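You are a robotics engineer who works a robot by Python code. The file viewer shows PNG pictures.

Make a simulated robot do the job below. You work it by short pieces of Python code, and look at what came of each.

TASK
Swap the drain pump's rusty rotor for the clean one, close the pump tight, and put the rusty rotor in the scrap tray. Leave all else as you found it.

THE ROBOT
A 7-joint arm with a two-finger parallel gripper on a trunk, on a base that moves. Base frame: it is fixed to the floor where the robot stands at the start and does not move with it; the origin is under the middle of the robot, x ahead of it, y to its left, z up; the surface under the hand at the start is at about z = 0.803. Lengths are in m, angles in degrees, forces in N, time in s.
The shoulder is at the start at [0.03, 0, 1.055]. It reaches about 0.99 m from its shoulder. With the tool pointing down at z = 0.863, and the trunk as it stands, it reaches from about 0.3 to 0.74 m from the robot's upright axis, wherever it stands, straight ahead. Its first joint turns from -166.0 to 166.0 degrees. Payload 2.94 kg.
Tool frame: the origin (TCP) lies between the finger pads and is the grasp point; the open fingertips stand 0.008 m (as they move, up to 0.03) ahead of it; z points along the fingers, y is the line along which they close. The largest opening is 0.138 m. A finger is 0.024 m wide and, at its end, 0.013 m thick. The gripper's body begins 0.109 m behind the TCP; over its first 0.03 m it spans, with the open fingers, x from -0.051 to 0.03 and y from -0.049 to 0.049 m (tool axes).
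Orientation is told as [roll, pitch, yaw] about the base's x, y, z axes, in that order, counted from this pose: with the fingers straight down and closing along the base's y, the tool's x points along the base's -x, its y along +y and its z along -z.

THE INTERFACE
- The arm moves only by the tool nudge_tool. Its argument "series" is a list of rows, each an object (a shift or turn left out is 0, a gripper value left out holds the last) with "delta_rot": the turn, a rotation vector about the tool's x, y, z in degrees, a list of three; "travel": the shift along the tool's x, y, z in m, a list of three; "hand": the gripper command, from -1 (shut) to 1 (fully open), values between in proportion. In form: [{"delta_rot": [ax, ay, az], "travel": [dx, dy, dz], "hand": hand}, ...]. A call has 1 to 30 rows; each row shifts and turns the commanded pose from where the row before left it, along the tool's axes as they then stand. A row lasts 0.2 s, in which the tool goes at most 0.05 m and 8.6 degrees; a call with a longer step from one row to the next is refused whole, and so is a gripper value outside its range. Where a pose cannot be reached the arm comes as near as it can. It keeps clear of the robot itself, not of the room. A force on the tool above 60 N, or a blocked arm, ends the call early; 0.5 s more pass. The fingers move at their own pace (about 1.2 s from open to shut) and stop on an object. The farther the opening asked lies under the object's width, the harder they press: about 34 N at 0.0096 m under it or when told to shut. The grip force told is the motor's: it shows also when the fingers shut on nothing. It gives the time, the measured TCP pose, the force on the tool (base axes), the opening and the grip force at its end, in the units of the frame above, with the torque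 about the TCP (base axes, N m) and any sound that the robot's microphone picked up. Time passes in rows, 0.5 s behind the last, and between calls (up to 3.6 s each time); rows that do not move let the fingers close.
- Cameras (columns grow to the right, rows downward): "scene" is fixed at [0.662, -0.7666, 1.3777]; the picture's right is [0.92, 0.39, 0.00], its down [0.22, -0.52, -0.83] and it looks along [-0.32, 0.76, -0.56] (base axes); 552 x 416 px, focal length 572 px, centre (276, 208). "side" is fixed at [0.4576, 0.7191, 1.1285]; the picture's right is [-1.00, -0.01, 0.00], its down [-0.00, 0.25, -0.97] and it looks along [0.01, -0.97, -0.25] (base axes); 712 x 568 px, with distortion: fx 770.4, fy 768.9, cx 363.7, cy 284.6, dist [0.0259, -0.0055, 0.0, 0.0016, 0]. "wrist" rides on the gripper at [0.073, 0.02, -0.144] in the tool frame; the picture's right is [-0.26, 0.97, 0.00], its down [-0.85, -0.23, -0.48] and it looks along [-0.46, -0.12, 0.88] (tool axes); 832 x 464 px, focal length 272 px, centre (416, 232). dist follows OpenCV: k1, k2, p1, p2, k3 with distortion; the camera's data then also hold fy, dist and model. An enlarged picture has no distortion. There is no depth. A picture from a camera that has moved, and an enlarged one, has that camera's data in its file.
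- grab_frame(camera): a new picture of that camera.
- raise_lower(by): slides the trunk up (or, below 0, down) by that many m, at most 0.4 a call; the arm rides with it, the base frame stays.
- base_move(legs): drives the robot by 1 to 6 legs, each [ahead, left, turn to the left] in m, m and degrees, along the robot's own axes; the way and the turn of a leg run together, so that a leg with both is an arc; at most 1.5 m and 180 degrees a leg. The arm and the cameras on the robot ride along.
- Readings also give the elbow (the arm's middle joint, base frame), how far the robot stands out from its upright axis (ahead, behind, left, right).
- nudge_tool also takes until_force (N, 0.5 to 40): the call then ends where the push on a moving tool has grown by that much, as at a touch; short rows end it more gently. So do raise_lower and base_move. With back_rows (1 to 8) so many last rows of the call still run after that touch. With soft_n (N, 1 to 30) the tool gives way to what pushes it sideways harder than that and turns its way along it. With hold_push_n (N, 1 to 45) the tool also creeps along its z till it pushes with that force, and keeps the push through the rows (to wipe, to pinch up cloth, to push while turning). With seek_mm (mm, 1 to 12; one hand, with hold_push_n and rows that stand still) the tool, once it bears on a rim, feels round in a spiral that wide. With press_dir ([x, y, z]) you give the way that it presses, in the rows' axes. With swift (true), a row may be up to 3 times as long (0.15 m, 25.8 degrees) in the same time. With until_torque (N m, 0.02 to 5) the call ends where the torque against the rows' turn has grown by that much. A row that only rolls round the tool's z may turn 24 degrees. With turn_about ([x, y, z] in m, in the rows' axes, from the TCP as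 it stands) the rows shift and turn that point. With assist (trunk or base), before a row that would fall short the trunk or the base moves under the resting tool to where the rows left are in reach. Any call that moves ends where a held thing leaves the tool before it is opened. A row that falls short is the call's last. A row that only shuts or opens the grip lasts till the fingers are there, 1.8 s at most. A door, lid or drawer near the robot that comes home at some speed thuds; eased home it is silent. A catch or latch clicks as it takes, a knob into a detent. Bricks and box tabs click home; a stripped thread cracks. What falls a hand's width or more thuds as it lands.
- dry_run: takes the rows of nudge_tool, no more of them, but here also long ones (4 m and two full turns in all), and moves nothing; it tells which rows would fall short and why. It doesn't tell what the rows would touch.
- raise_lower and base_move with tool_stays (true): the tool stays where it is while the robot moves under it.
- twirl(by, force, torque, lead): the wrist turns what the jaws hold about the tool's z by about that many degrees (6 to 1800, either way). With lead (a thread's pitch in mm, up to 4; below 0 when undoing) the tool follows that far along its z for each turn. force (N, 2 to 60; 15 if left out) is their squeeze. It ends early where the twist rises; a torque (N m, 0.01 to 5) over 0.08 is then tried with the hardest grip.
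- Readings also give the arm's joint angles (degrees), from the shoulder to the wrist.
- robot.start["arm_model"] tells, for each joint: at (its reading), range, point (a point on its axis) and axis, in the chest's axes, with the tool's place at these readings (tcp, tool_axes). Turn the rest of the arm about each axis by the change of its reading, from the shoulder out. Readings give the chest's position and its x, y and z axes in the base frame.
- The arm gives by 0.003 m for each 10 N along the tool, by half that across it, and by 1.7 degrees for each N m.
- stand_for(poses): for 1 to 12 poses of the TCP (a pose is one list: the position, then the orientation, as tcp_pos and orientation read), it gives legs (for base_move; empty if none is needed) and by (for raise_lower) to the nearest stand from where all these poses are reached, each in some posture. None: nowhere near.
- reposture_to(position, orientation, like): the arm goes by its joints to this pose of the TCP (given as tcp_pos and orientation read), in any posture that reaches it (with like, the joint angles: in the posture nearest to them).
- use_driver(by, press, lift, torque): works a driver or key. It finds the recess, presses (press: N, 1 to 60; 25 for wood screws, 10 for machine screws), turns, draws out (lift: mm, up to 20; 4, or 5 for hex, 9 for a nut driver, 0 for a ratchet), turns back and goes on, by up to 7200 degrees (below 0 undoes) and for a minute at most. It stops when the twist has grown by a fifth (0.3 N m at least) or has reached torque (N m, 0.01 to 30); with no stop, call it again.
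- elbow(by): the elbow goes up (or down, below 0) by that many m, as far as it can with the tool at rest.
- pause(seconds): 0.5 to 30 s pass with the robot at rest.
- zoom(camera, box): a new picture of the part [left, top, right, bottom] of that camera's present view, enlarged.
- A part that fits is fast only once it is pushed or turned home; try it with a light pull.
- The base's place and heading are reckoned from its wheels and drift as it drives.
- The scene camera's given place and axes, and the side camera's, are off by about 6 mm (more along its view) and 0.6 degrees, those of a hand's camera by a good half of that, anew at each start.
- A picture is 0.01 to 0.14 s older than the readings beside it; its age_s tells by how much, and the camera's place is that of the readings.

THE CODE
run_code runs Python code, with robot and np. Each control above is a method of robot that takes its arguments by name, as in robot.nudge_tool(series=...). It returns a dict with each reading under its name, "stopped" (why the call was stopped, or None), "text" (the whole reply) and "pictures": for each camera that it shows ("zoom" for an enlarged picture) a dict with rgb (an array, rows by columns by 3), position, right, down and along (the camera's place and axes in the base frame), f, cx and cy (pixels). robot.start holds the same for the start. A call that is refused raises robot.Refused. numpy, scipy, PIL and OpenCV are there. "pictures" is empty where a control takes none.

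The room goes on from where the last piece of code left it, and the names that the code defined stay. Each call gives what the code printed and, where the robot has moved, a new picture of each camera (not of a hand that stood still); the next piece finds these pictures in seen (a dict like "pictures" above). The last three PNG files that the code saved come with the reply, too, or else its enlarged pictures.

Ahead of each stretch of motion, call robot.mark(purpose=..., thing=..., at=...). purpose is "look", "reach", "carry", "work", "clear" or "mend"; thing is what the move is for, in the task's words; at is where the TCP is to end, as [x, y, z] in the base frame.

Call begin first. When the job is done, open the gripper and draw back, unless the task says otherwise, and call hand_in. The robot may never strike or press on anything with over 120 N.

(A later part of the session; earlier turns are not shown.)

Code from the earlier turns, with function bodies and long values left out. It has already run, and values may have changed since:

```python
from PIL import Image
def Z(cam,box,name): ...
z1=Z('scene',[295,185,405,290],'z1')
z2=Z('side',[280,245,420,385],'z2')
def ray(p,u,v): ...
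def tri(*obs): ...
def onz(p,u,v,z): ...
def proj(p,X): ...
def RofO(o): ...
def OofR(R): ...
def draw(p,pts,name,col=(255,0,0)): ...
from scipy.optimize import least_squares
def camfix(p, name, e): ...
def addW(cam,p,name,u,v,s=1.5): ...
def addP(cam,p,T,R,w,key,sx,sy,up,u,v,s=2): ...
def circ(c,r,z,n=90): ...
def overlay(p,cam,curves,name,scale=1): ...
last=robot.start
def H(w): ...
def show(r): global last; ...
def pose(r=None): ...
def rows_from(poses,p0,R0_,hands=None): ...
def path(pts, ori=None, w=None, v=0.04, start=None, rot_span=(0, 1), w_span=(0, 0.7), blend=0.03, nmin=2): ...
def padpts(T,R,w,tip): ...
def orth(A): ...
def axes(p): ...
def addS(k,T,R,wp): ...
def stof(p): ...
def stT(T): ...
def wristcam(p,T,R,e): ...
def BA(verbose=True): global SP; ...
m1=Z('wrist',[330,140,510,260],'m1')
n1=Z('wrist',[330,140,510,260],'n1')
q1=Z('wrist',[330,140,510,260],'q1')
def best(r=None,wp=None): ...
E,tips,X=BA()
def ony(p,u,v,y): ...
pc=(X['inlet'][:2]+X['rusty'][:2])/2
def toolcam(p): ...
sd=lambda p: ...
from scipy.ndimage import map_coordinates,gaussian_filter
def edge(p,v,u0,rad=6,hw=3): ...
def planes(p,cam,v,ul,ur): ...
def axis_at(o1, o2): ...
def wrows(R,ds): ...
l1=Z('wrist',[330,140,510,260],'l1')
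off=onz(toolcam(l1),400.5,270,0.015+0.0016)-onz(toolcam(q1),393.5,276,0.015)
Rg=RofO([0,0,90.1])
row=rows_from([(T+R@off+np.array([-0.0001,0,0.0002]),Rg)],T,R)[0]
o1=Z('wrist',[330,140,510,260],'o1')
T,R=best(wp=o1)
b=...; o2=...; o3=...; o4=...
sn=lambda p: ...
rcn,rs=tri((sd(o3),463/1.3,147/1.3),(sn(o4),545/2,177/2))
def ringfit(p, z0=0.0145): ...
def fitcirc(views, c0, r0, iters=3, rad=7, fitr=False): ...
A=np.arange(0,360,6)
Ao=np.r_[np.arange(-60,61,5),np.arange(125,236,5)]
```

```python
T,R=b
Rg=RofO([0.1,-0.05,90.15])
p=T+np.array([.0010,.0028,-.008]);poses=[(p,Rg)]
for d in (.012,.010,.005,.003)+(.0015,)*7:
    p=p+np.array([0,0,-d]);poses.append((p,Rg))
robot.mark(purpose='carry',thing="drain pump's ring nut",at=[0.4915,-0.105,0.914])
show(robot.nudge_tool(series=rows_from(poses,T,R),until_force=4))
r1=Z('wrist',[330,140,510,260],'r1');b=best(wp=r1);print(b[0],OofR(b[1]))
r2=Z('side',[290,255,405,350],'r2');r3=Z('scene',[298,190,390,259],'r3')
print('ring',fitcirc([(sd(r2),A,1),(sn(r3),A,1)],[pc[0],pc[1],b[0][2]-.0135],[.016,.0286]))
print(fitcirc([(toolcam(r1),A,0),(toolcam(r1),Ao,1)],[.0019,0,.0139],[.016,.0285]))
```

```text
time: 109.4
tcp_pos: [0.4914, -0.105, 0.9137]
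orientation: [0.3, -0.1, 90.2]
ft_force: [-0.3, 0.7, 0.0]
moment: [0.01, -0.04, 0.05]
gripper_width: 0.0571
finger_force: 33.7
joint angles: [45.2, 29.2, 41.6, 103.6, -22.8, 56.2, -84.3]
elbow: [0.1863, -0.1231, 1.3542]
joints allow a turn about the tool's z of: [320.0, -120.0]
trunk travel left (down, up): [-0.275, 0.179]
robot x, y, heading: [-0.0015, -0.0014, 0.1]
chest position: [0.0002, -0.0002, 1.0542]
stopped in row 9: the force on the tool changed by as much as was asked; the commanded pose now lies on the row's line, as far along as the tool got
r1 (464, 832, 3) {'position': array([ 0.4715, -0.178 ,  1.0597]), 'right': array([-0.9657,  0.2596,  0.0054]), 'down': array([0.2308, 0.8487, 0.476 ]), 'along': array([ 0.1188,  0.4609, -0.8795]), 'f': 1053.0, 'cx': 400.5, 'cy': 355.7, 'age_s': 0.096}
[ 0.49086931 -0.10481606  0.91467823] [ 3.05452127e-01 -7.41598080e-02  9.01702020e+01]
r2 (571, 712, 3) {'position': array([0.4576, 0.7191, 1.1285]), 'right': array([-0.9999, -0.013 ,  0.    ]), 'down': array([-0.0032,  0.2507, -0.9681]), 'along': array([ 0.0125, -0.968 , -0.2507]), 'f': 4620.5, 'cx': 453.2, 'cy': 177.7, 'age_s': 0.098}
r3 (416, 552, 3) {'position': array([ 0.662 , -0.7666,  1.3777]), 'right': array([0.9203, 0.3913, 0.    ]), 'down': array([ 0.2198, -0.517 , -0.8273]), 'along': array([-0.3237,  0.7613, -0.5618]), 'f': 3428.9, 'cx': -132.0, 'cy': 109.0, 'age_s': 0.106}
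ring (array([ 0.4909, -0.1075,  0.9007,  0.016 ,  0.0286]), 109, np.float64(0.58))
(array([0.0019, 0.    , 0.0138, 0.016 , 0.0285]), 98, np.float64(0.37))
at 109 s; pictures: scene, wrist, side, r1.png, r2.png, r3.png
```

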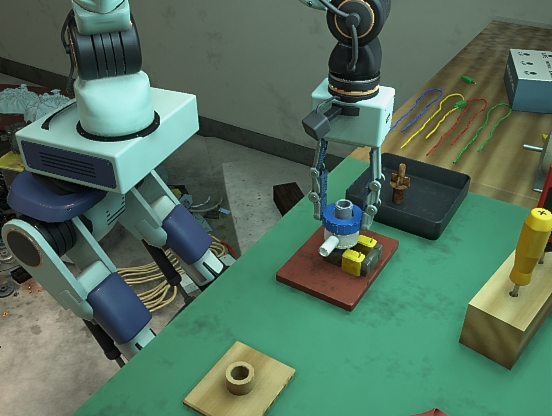

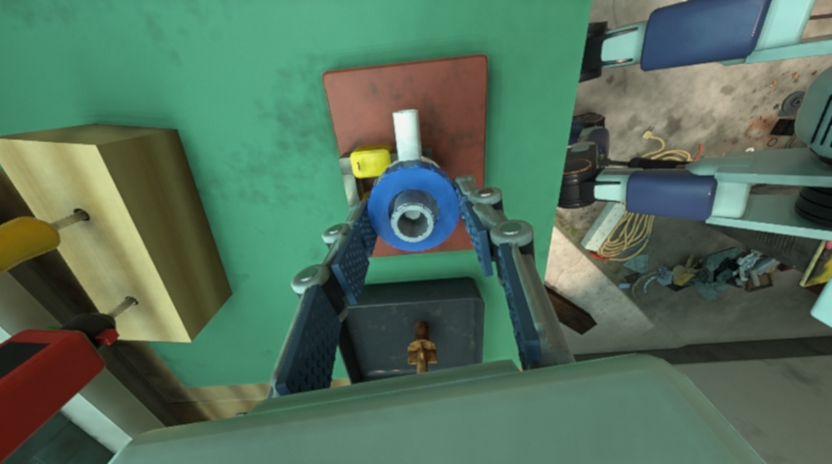

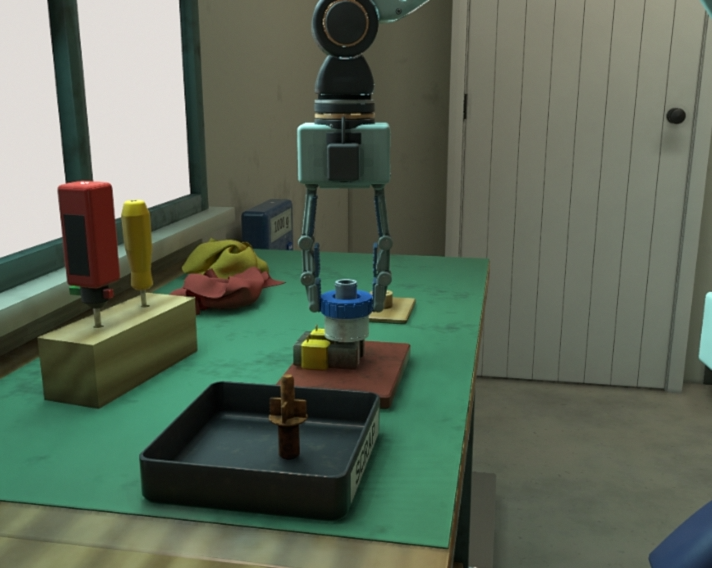

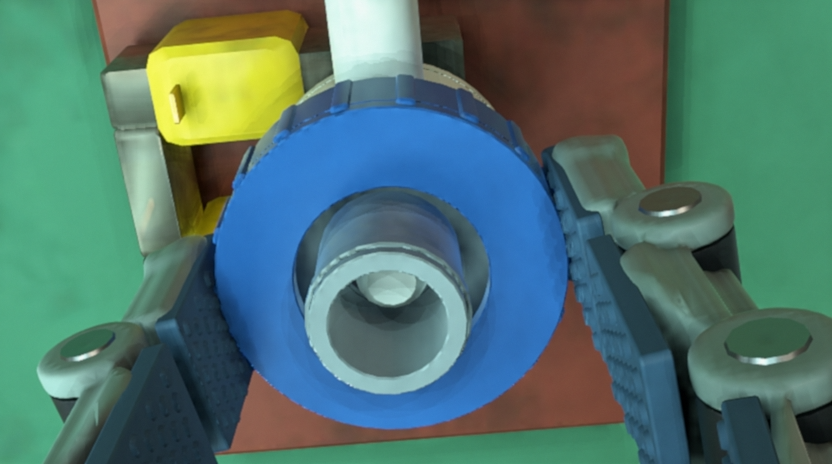

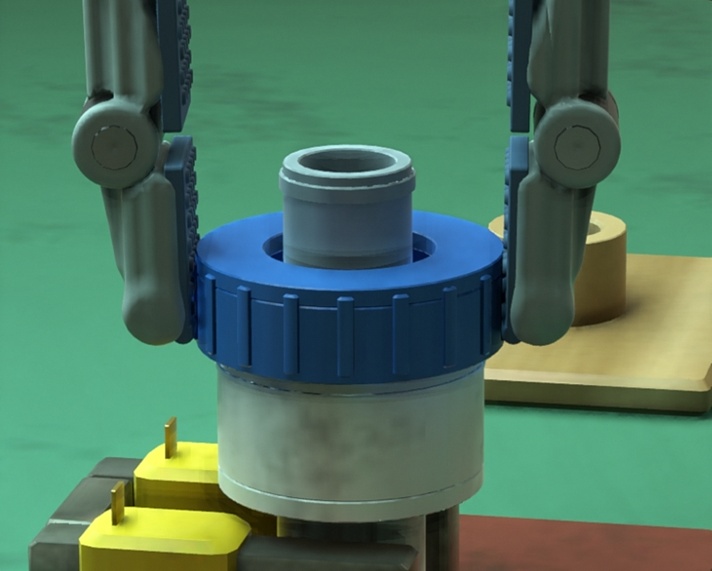

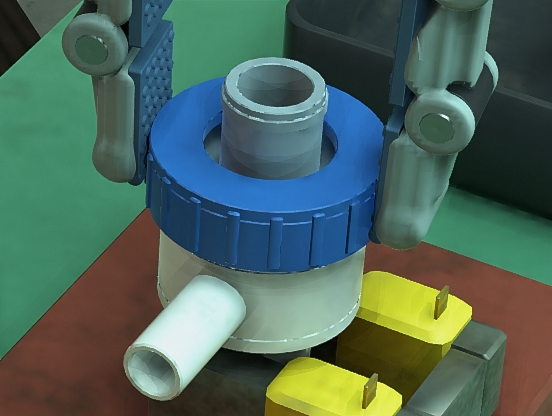

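```python
robot.mark(purpose='work',thing="drain pump's ring nut",at=[0.4908,-0.108,0.9125])
angs=[4,8]+[12]*16+[6]
print(sum(angs))
try:
    r=robot.nudge_tool(series=[{'delta_rot':[0,0,a]} for a in angs],turn_about=[0.0018,0,0.0139],hold_push_n=5,until_torque=0.4)
except robot.Refused as e:
    print('refused',e);r=None
if r:
    show(r)
    r4=Z('wrist',[330,140,510,260],'r4');b=best(wp=r4);print(b[0],OofR(b[1]))
    r5=Z('side',[290,255,405,350],'r5');r6=Z('scene',[298,190,390,259],'r6')
    print('ring',fitcirc([(sd(r5),A,1),(sn(r6),A,1)],[pc[0],pc[1],b[0][2]-.0135],[.016,.0286]))
    print(fitcirc([(toolcam(r4),A,0),(toolcam(r4),Ao,1)],[.0019,0,.0139],[.016,.0285]))
```

```text
210
time: 113.6
tcp_pos: [0.4912, -0.1087, 0.9134]
orientation: [0.1, 0.2, -119.8]
ft_force: [-0.1, 2.8, 4.5]
moment: [0.1, -0.13, 0.02]
gripper_width: 0.0571
finger_force: 33.7
joint angles: [8.1, 23.6, -6.4, 104.1, 3.3, 52.3, 103.8]
elbow: [0.2018, -0.0285, 1.3722]
joints allow a turn about the tool's z of: [110.0, -330.0]
trunk travel left (down, up): [-0.275, 0.179]
robot x, y, heading: [-0.0015, -0.0014, 0.1]
chest position: [-0.0001, 0.0001, 1.0542]
r4 (464, 832, 3) {'position': array([ 0.5432, -0.0549,  1.058 ]), 'right': array([ 0.7068, -0.7074,  0.0018]), 'down': array([-0.6242, -0.6226,  0.4721]), 'along': array([-0.3328, -0.3348, -0.8815]), 'f': 1053.0, 'cx': 400.5, 'cy': 355.7, 'age_s': 0.081}
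[ 0.49074805 -0.10845839  0.9135114 ] [   0.13656501    0.22500006 -119.81829468]
r5 (571, 712, 3) {'position': array([0.4576, 0.7191, 1.1285]), 'right': array([-0.9999, -0.013 ,  0.    ]), 'down': array([-0.0032,  0.2507, -0.9681]), 'along': array([ 0.0125, -0.968 , -0.2507]), 'f': 4620.5, 'cx': 453.2, 'cy': 177.7, 'age_s': 0.083}
r6 (416, 552, 3) {'position': array([ 0.662 , -0.7666,  1.3777]), 'right': array([0.9203, 0.3913, 0.    ]), 'down': array([ 0.2198, -0.517 , -0.8273]), 'along': array([-0.3237,  0.7613, -0.5618]), 'f': 3428.9, 'cx': -132.0, 'cy': 109.0, 'age_s': 0.091}
ring (array([ 0.4909, -0.1074,  0.8988,  0.016 ,  0.0286]), 96, np.float64(0.62))
(array([0.0021, 0.0003, 0.0135, 0.016 , 0.0285]), 97, np.float64(0.49))
at 114 s; pictures: scene, wrist, side, r4.png, r5.png, r6.png
```

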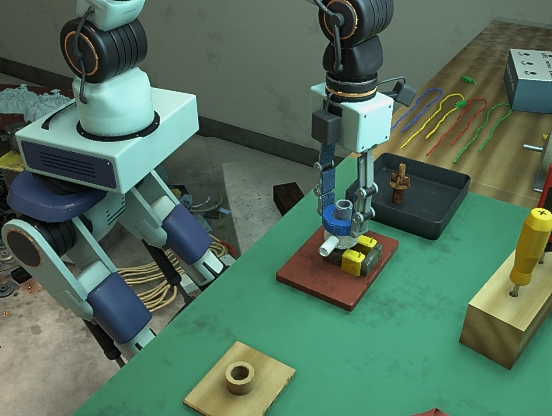

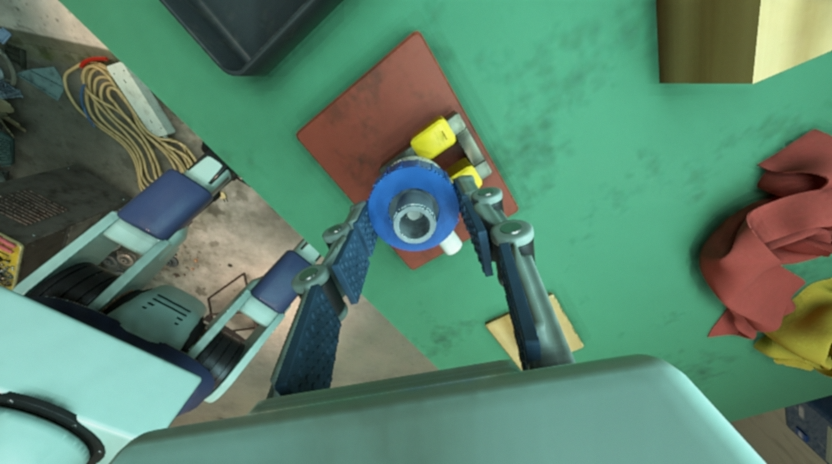

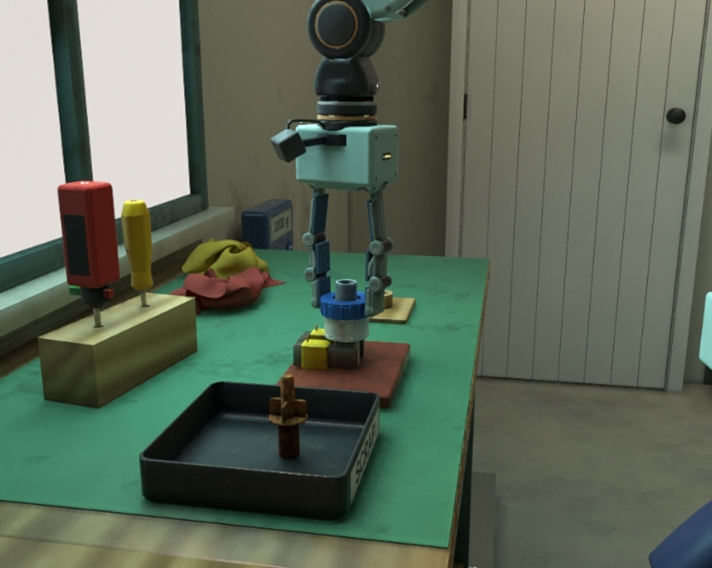

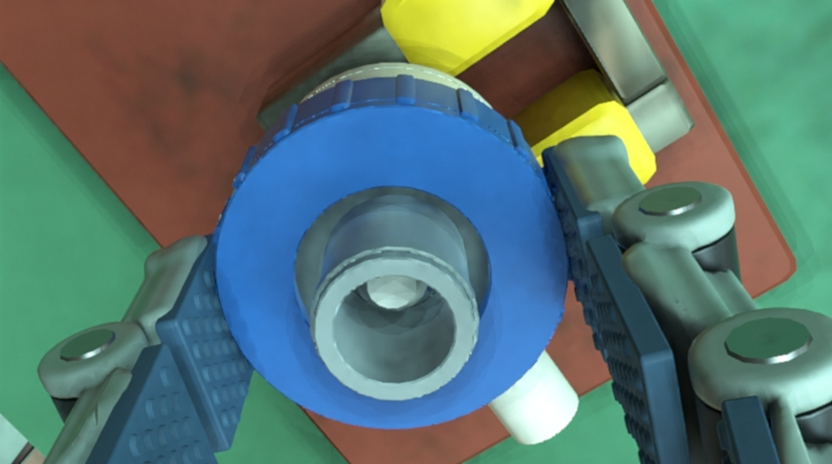

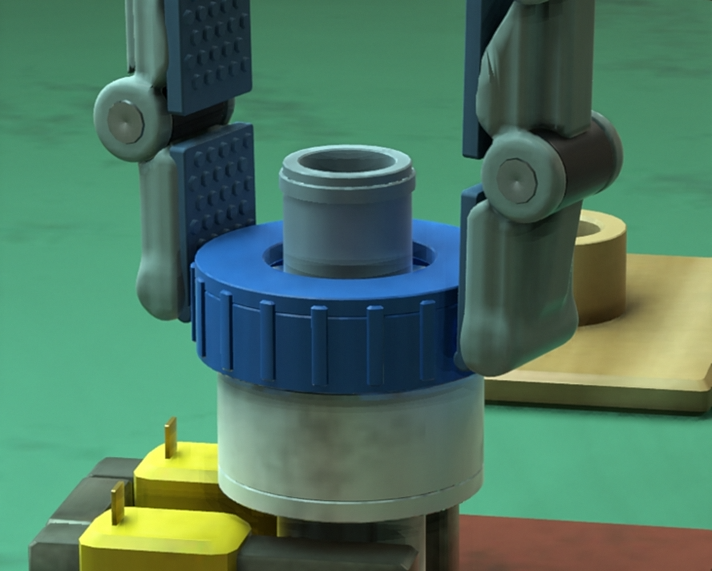

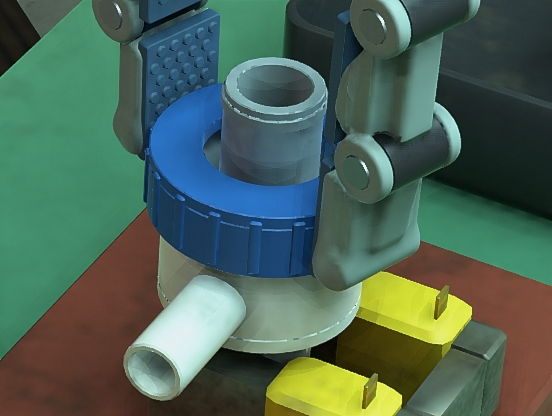

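```python
robot.mark(purpose='work',thing="drain pump's ring nut",at=[0.4908,-0.1072,0.9125])
show(robot.nudge_tool(series=[{'hand':H(0.068)}]))
r7=Z('wrist',[330,140,510,260],'r7');T,R=best(wp=r7);print(T,OofR(R))
f=fitcirc([(toolcam(r7),A,0),(toolcam(r7),Ao,1)],[.0019,0,.0132],[.016,.0285]);print(f)
c=f[0][:3];print('ring in world by hand camera',T+R@c)
d=c-np.array([0,0,0.0137])
assert np.abs(d).max()<0.004
rows=[{'travel':[float(a) for a in d],'delta_rot':[0,0,-6]}]+[{'delta_rot':[0,0,-a]} for a in [16]+[22]*7+[18,10,6]]
show(robot.nudge_tool(series=rows))
r8=Z('wrist',[330,140,510,260],'r8');T,R=best(wp=r8);print(T,OofR(R))
f=fitcirc([(toolcam(r8),A,0),(toolcam(r8),Ao,1)],[.000,0,.0137],[.016,.0285]);print(f)
```

```text
time: 114.7
tcp_pos: [0.4912, -0.1087, 0.9134]
orientation: [0.2, 0.1, -119.9]
ft_force: [0.7, 0.3, -0.2]
mean force: [-0.04, 0.23, -0.06]
moment: [0.0, 0.01, -0.01]
gripper_width: 0.0679
finger_force: 0.1
joint angles: [8.1, 23.5, -6.4, 104.2, 3.3, 52.3, 103.9]
elbow: [0.2012, -0.0267, 1.3722]
joints allow a turn about the tool's z of: [110.0, -330.0]
trunk travel left (down, up): [-0.275, 0.179]
robot x, y, heading: [-0.0015, -0.0014, 0.1]
chest position: [0.0002, -0.0002, 1.0542]
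r7 (464, 832, 3) {'position': array([ 0.5431, -0.0549,  1.0581]), 'right': array([ 0.7061, -0.7081,  0.0025]), 'down': array([-0.6253, -0.6219,  0.4717]), 'along': array([-0.3325, -0.3346, -0.8818]), 'f': 1053.0, 'cx': 400.5, 'cy': 355.7, 'age_s': 0.097}
[ 0.49072918 -0.10844171  0.91354384] [   0.20892732    0.18291744 -119.89795214]
(array([0.0021, 0.0003, 0.0137, 0.016 , 0.0285]), 97, np.float64(0.52))
ring in world by hand camera [ 0.49210111 -0.10675772  0.8998518 ]
time: 117.5
tcp_pos: [0.4917, -0.1075, 0.9109]
orientation: [0.3, -0.1, 90.1]
ft_force: [0.2, 0.8, 0.7]
moment: [-0.03, -0.02, 0.0]
gripper_width: 0.0679
finger_force: 0.1
joint angles: [41.5, 28.2, 36.3, 103.7, -20.0, 55.0, -86.8]
elbow: [0.1896, -0.1162, 1.3601]
joints allow a turn about the tool's z of: [320.0, -120.0]
trunk travel left (down, up): [-0.275, 0.179]
robot x, y, heading: [-0.0015, -0.0014, 0.1]
chest position: [0.0002, -0.0002, 1.0544]
r8 (464, 832, 3) {'position': array([ 0.4723, -0.1788,  1.0549]), 'right': array([-0.9662,  0.258 ,  0.0059]), 'down': array([0.2297, 0.8496, 0.4747]), 'along': array([ 0.1174,  0.46  , -0.8801]), 'f': 1053.0, 'cx': 400.5, 'cy': 355.7, 'age_s': 0.097}
[ 0.49130168 -0.10653902  0.91082584] [ 3.27859282e-01 -3.89615628e-02  9.01682304e+01]
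(array([-0.0003, -0.0003,  0.0113,  0.016 ,  0.0285]), 94, np.float64(0.29))
at 117 s; pictures: scene, wrist, side, r7.png, r8.png
```

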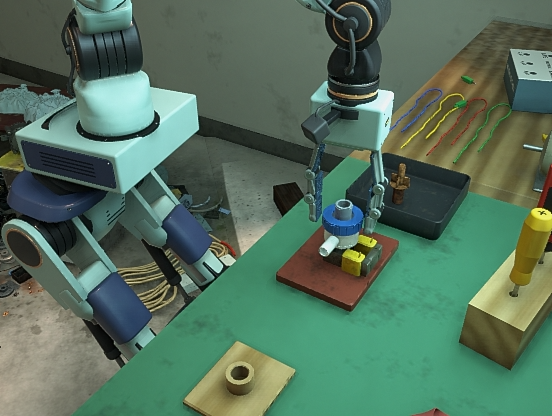

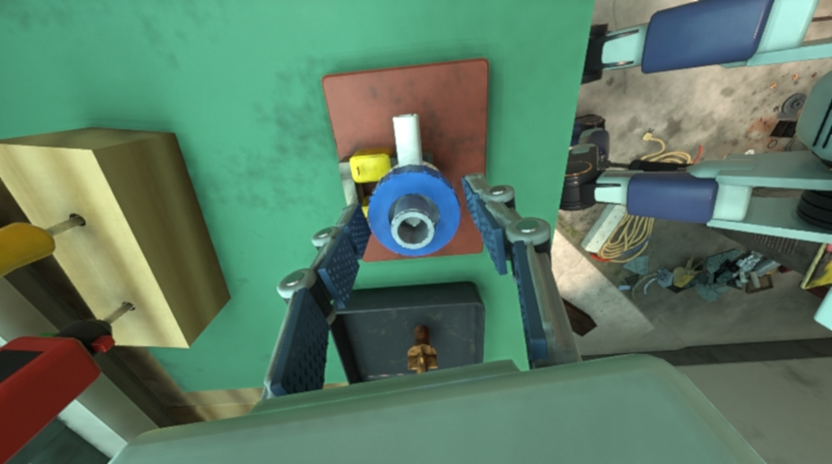

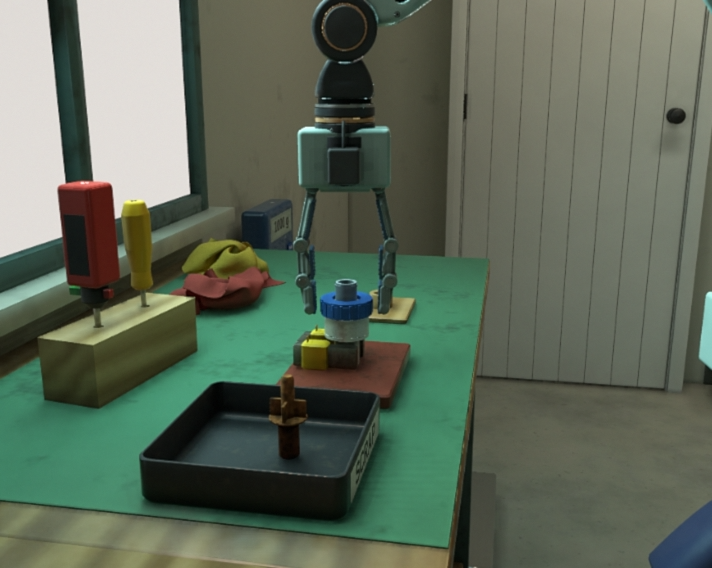

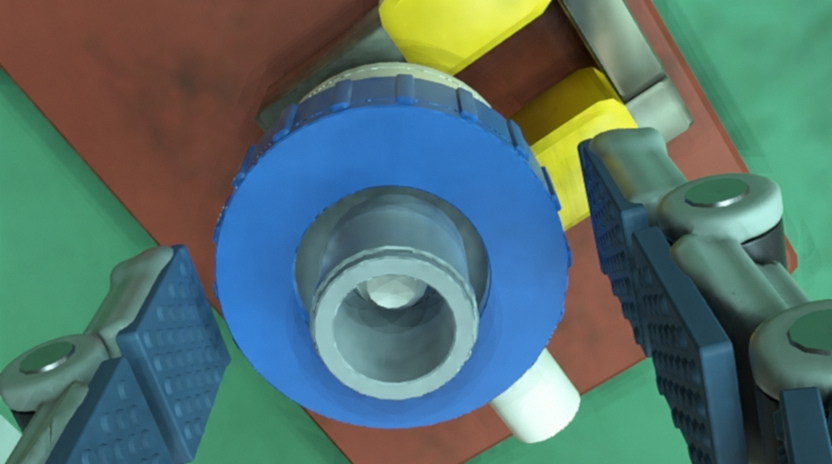

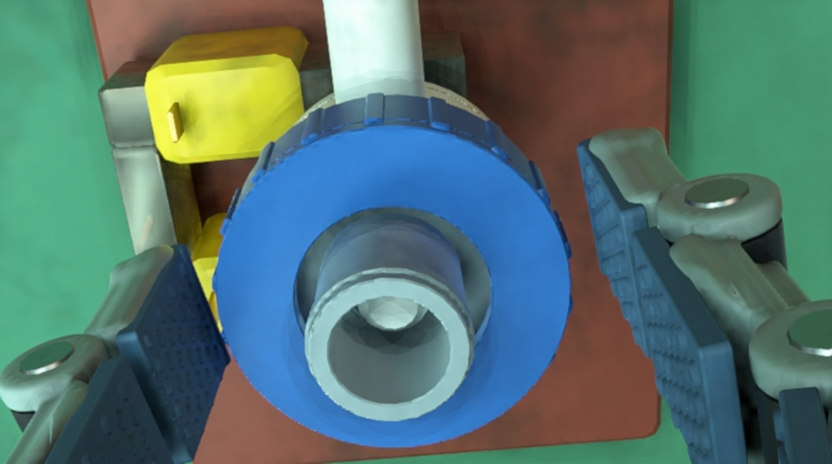

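```python
robot.mark(purpose='work',thing="drain pump's ring nut",at=[0.4908,-0.1072,0.9085])
show(robot.nudge_tool(series=[{'travel':[-0.0003,-0.0003,-0.0022],'hand':H(0.050)},{'hand':H(0.050)}]))
show(robot.twirl(by=720,force=20,torque=1.0,lead=3))
r9=Z('wrist',[330,140,510,260],'r9');b=best(wp=r9);print(b[0],OofR(b[1]))
r10=Z('side',[290,255,405,350],'r10');r11=Z('scene',[298,190,390,259],'r11')
print('ring',fitcirc([(sd(r10),A,1),(sn(r11),A,1)],[pc[0],pc[1],0.8948],[.016,.0286]))
print('ring at start',fitcirc([(sd(z2),A,1),(sn(z1),A,1)],[pc[0],pc[1],0.8948],[.016,.0286]))
```

```text
time: 118.0
tcp_pos: [0.4919, -0.1077, 0.9113]
orientation: [0.3, 0.0, 90.2]
ft_force: [0.0, -3.1, -0.5]
moment: [-0.01, -0.02, 0.04]
gripper_width: 0.0573
finger_force: 21.8
joint angles: [41.4, 28.1, 36.3, 103.7, -20.1, 55.0, -86.9]
elbow: [0.1911, -0.112, 1.3598]
joints allow a turn about the tool's z of: [320.0, -120.0]
trunk travel left (down, up): [-0.275, 0.179]
robot x, y, heading: [-0.0015, -0.0014, 0.1]
chest position: [0.0004, -0.0005, 1.0543]
time: 153.1
tcp_pos: [0.4915, -0.1067, 0.9062]
orientation: [0.0, 0.5, -95.7]
ft_force: [-0.5, 0.4, 0.9]
mean force: [-0.07, -0.02, -0.01]
moment: [0.01, 0.01, 0.01]
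gripper_width: 0.0712
finger_force: 0.0
joint angles: [-4.9, 25.7, -22.8, 104.2, 12.7, 52.7, 72.0]
elbow: [0.2189, 0.001, 1.3675]
trunk travel left (down, up): [-0.275, 0.179]
robot x, y, heading: [-0.0015, -0.0014, 0.1]
chest position: [0.0002, -0.0002, 1.0544]
fingers rolled: 534.0
strokes: 5
stopped: it turns too hard, or the strokes slip, at about 0.92 N m
r9 (464, 832, 3) {'position': array([ 0.5176, -0.0368,  1.0512]), 'right': array([ 0.9345, -0.356 , -0.0028]), 'down': array([-0.3131, -0.8255,  0.4696]), 'along': array([-0.1695, -0.4379, -0.8828]), 'f': 1053.0, 'cx': 400.5, 'cy': 355.7, 'age_s': 0.083}
[ 0.49109151 -0.10659288  0.90640607] [-1.94672818e-02  4.87282510e-01 -9.56860203e+01]
r10 (571, 712, 3) {'position': array([0.4576, 0.7191, 1.1285]), 'right': array([-0.9999, -0.013 ,  0.    ]), 'down': array([-0.0032,  0.2507, -0.9681]), 'along': array([ 0.0125, -0.968 , -0.2507]), 'f': 4620.5, 'cx': 453.2, 'cy': 177.7, 'age_s': 0.086}
r11 (416, 552, 3) {'position': array([ 0.662 , -0.7666,  1.3777]), 'right': array([0.9203, 0.3913, 0.    ]), 'down': array([ 0.2198, -0.517 , -0.8273]), 'along': array([-0.3237,  0.7613, -0.5618]), 'f': 3428.9, 'cx': -132.0, 'cy': 109.0, 'age_s': 0.094}
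ring (array([ 0.4908, -0.1074,  0.8946,  0.016 ,  0.0286]), 110, np.float64(0.5))
ring at start (array([ 0.491 , -0.1075,  0.8946,  0.016 ,  0.0286]), 110, np.float64(0.27))
at 153 s; pictures: scene, wrist, side, r9.png, r10.png, r11.png
```

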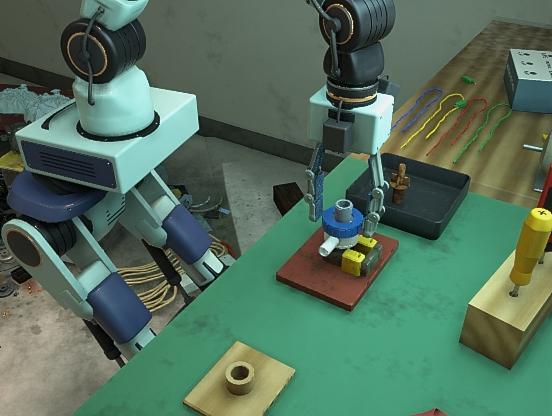

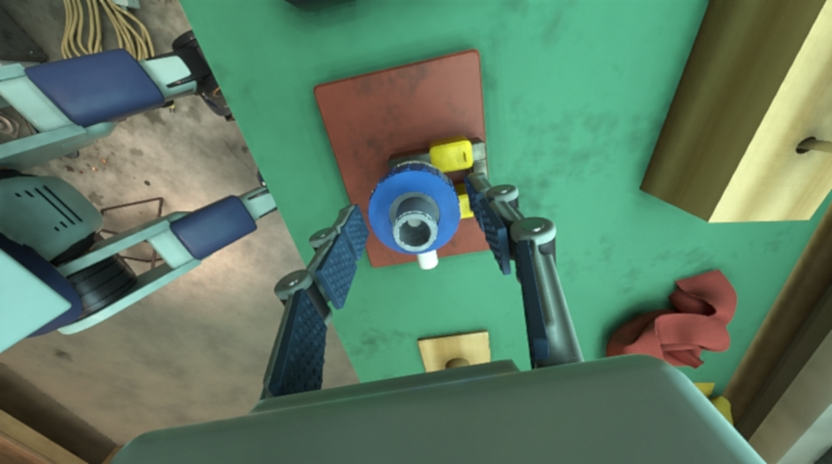

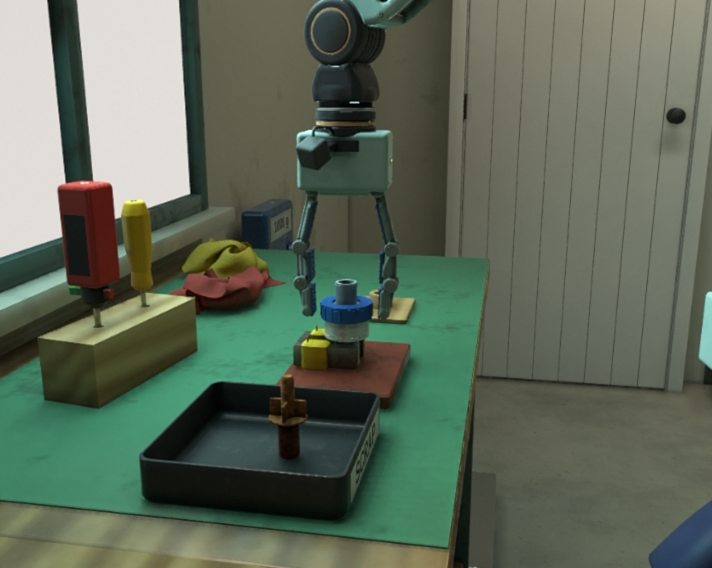

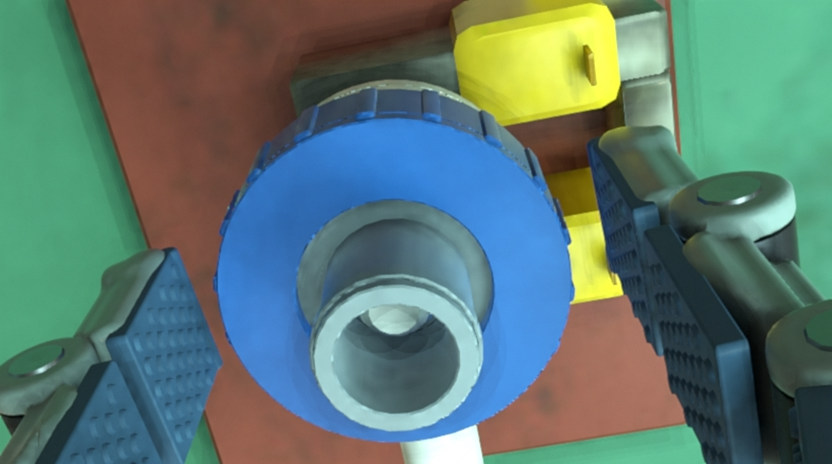

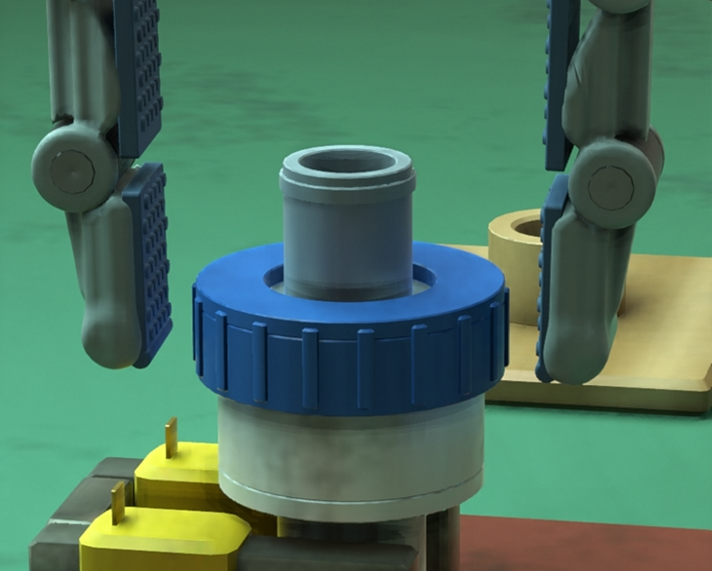

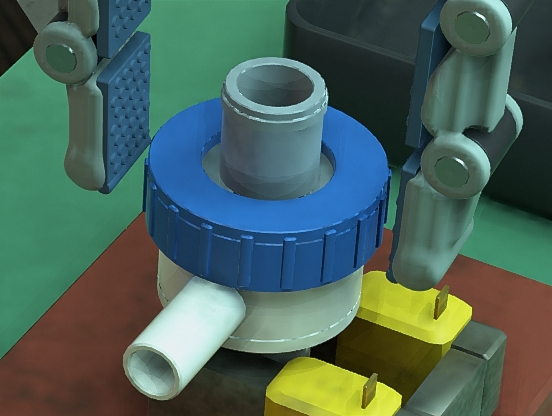

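```python
T,R=b
robot.mark(purpose='clear',thing="drain pump",at=[0.45,-0.115,1.04])
rows=path([[T[0],T[1],1.0],[0.45,-0.115,1.04]],v=0.04,start=(T,R),blend=0.04,w=0.10,w_span=(0.3,1))
show(robot.nudge_tool(series=rows))
F1=Z('scene',[295,185,405,290],'F1');F2=Z('side',[280,245,420,385],'F2')
print('ring',fitcirc([(sd(F2),A,1),(sn(F1),A,1)],[pc[0],pc[1],0.8948],[.016,.0286]))
now=robot.grab_frame(camera='scene')['pictures']['scene']['rgb'].astype(int);was=robot.start['pictures']['scene']['rgb'].astype(int)
Image.fromarray(np.clip(np.abs(now-was)*3,0,255).astype(np.uint8)).save('diff.png')
```

```text
time: 154.7
tcp_pos: [0.4505, -0.1166, 1.0411]
orientation: [0.1, 0.4, -95.7]
ft_force: [0.3, -0.2, -0.1]
moment: [0.03, -0.02, 0.01]
gripper_width: 0.1004
finger_force: 0.0
joint angles: [-6.9, 10.9, -25.8, 100.6, 5.5, 69.7, 75.2]
elbow: [0.1294, -0.0058, 1.4011]
joints allow a turn about the tool's z of: [100.0, -250.0]
trunk travel left (down, up): [-0.275, 0.179]
robot x, y, heading: [-0.0015, -0.0014, 0.1]
chest position: [-0.0, -0.0002, 1.0544]
F1 (416, 552, 3) {'position': array([ 0.662 , -0.7666,  1.3777]), 'right': array([0.9203, 0.3913, 0.    ]), 'down': array([ 0.2198, -0.517 , -0.8273]), 'along': array([-0.3237,  0.7613, -0.5618]), 'f': 2264.1, 'cx': -17.2, 'cy': 91.1, 'age_s': 0.092}
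F2 (571, 712, 3) {'position': array([0.4576, 0.7191, 1.1285]), 'right': array([-0.9999, -0.013 ,  0.    ]), 'down': array([-0.0032,  0.2507, -0.9681]), 'along': array([ 0.0125, -0.968 , -0.2507]), 'f': 3136.2, 'cx': 411.8, 'cy': 161.3, 'age_s': 0.083}
ring (array([ 0.4909, -0.1074,  0.8946,  0.016 ,  0.0286]), 109, np.float64(0.3))
at 155 s; pictures: scene, wrist, side, F1.png, F2.png, diff.png
```

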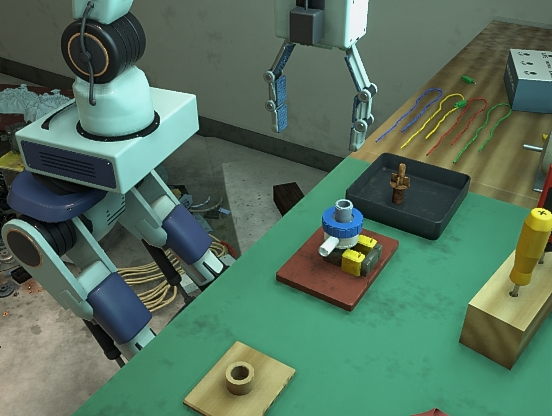

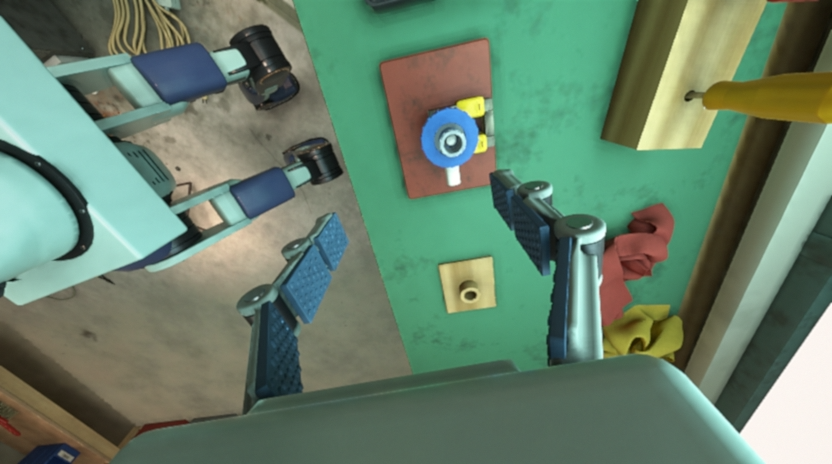

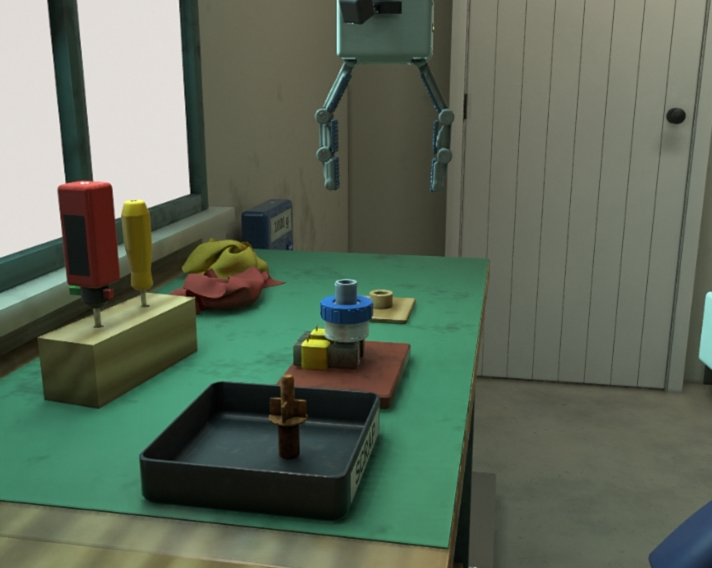

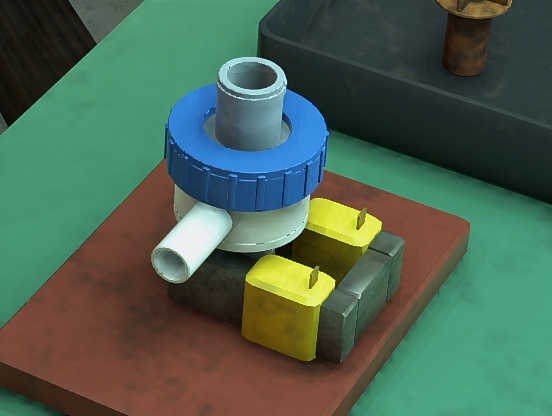

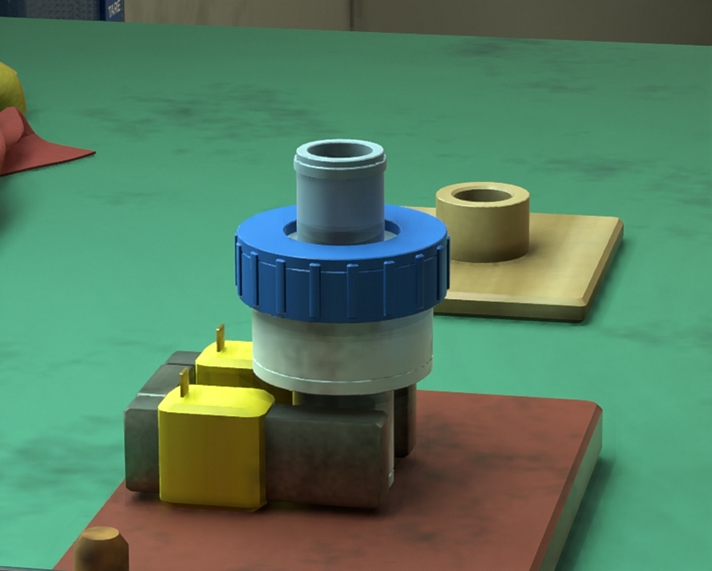

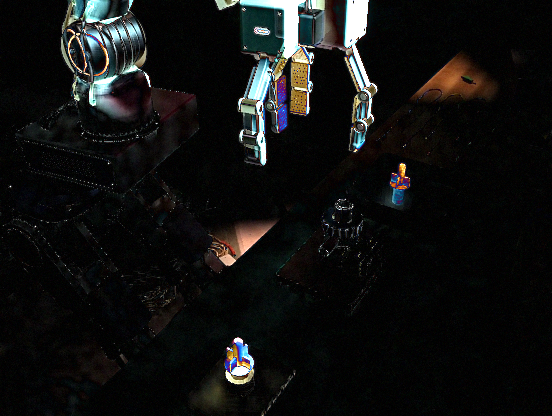

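Request:
hand_in()

```text
Handed in.
```

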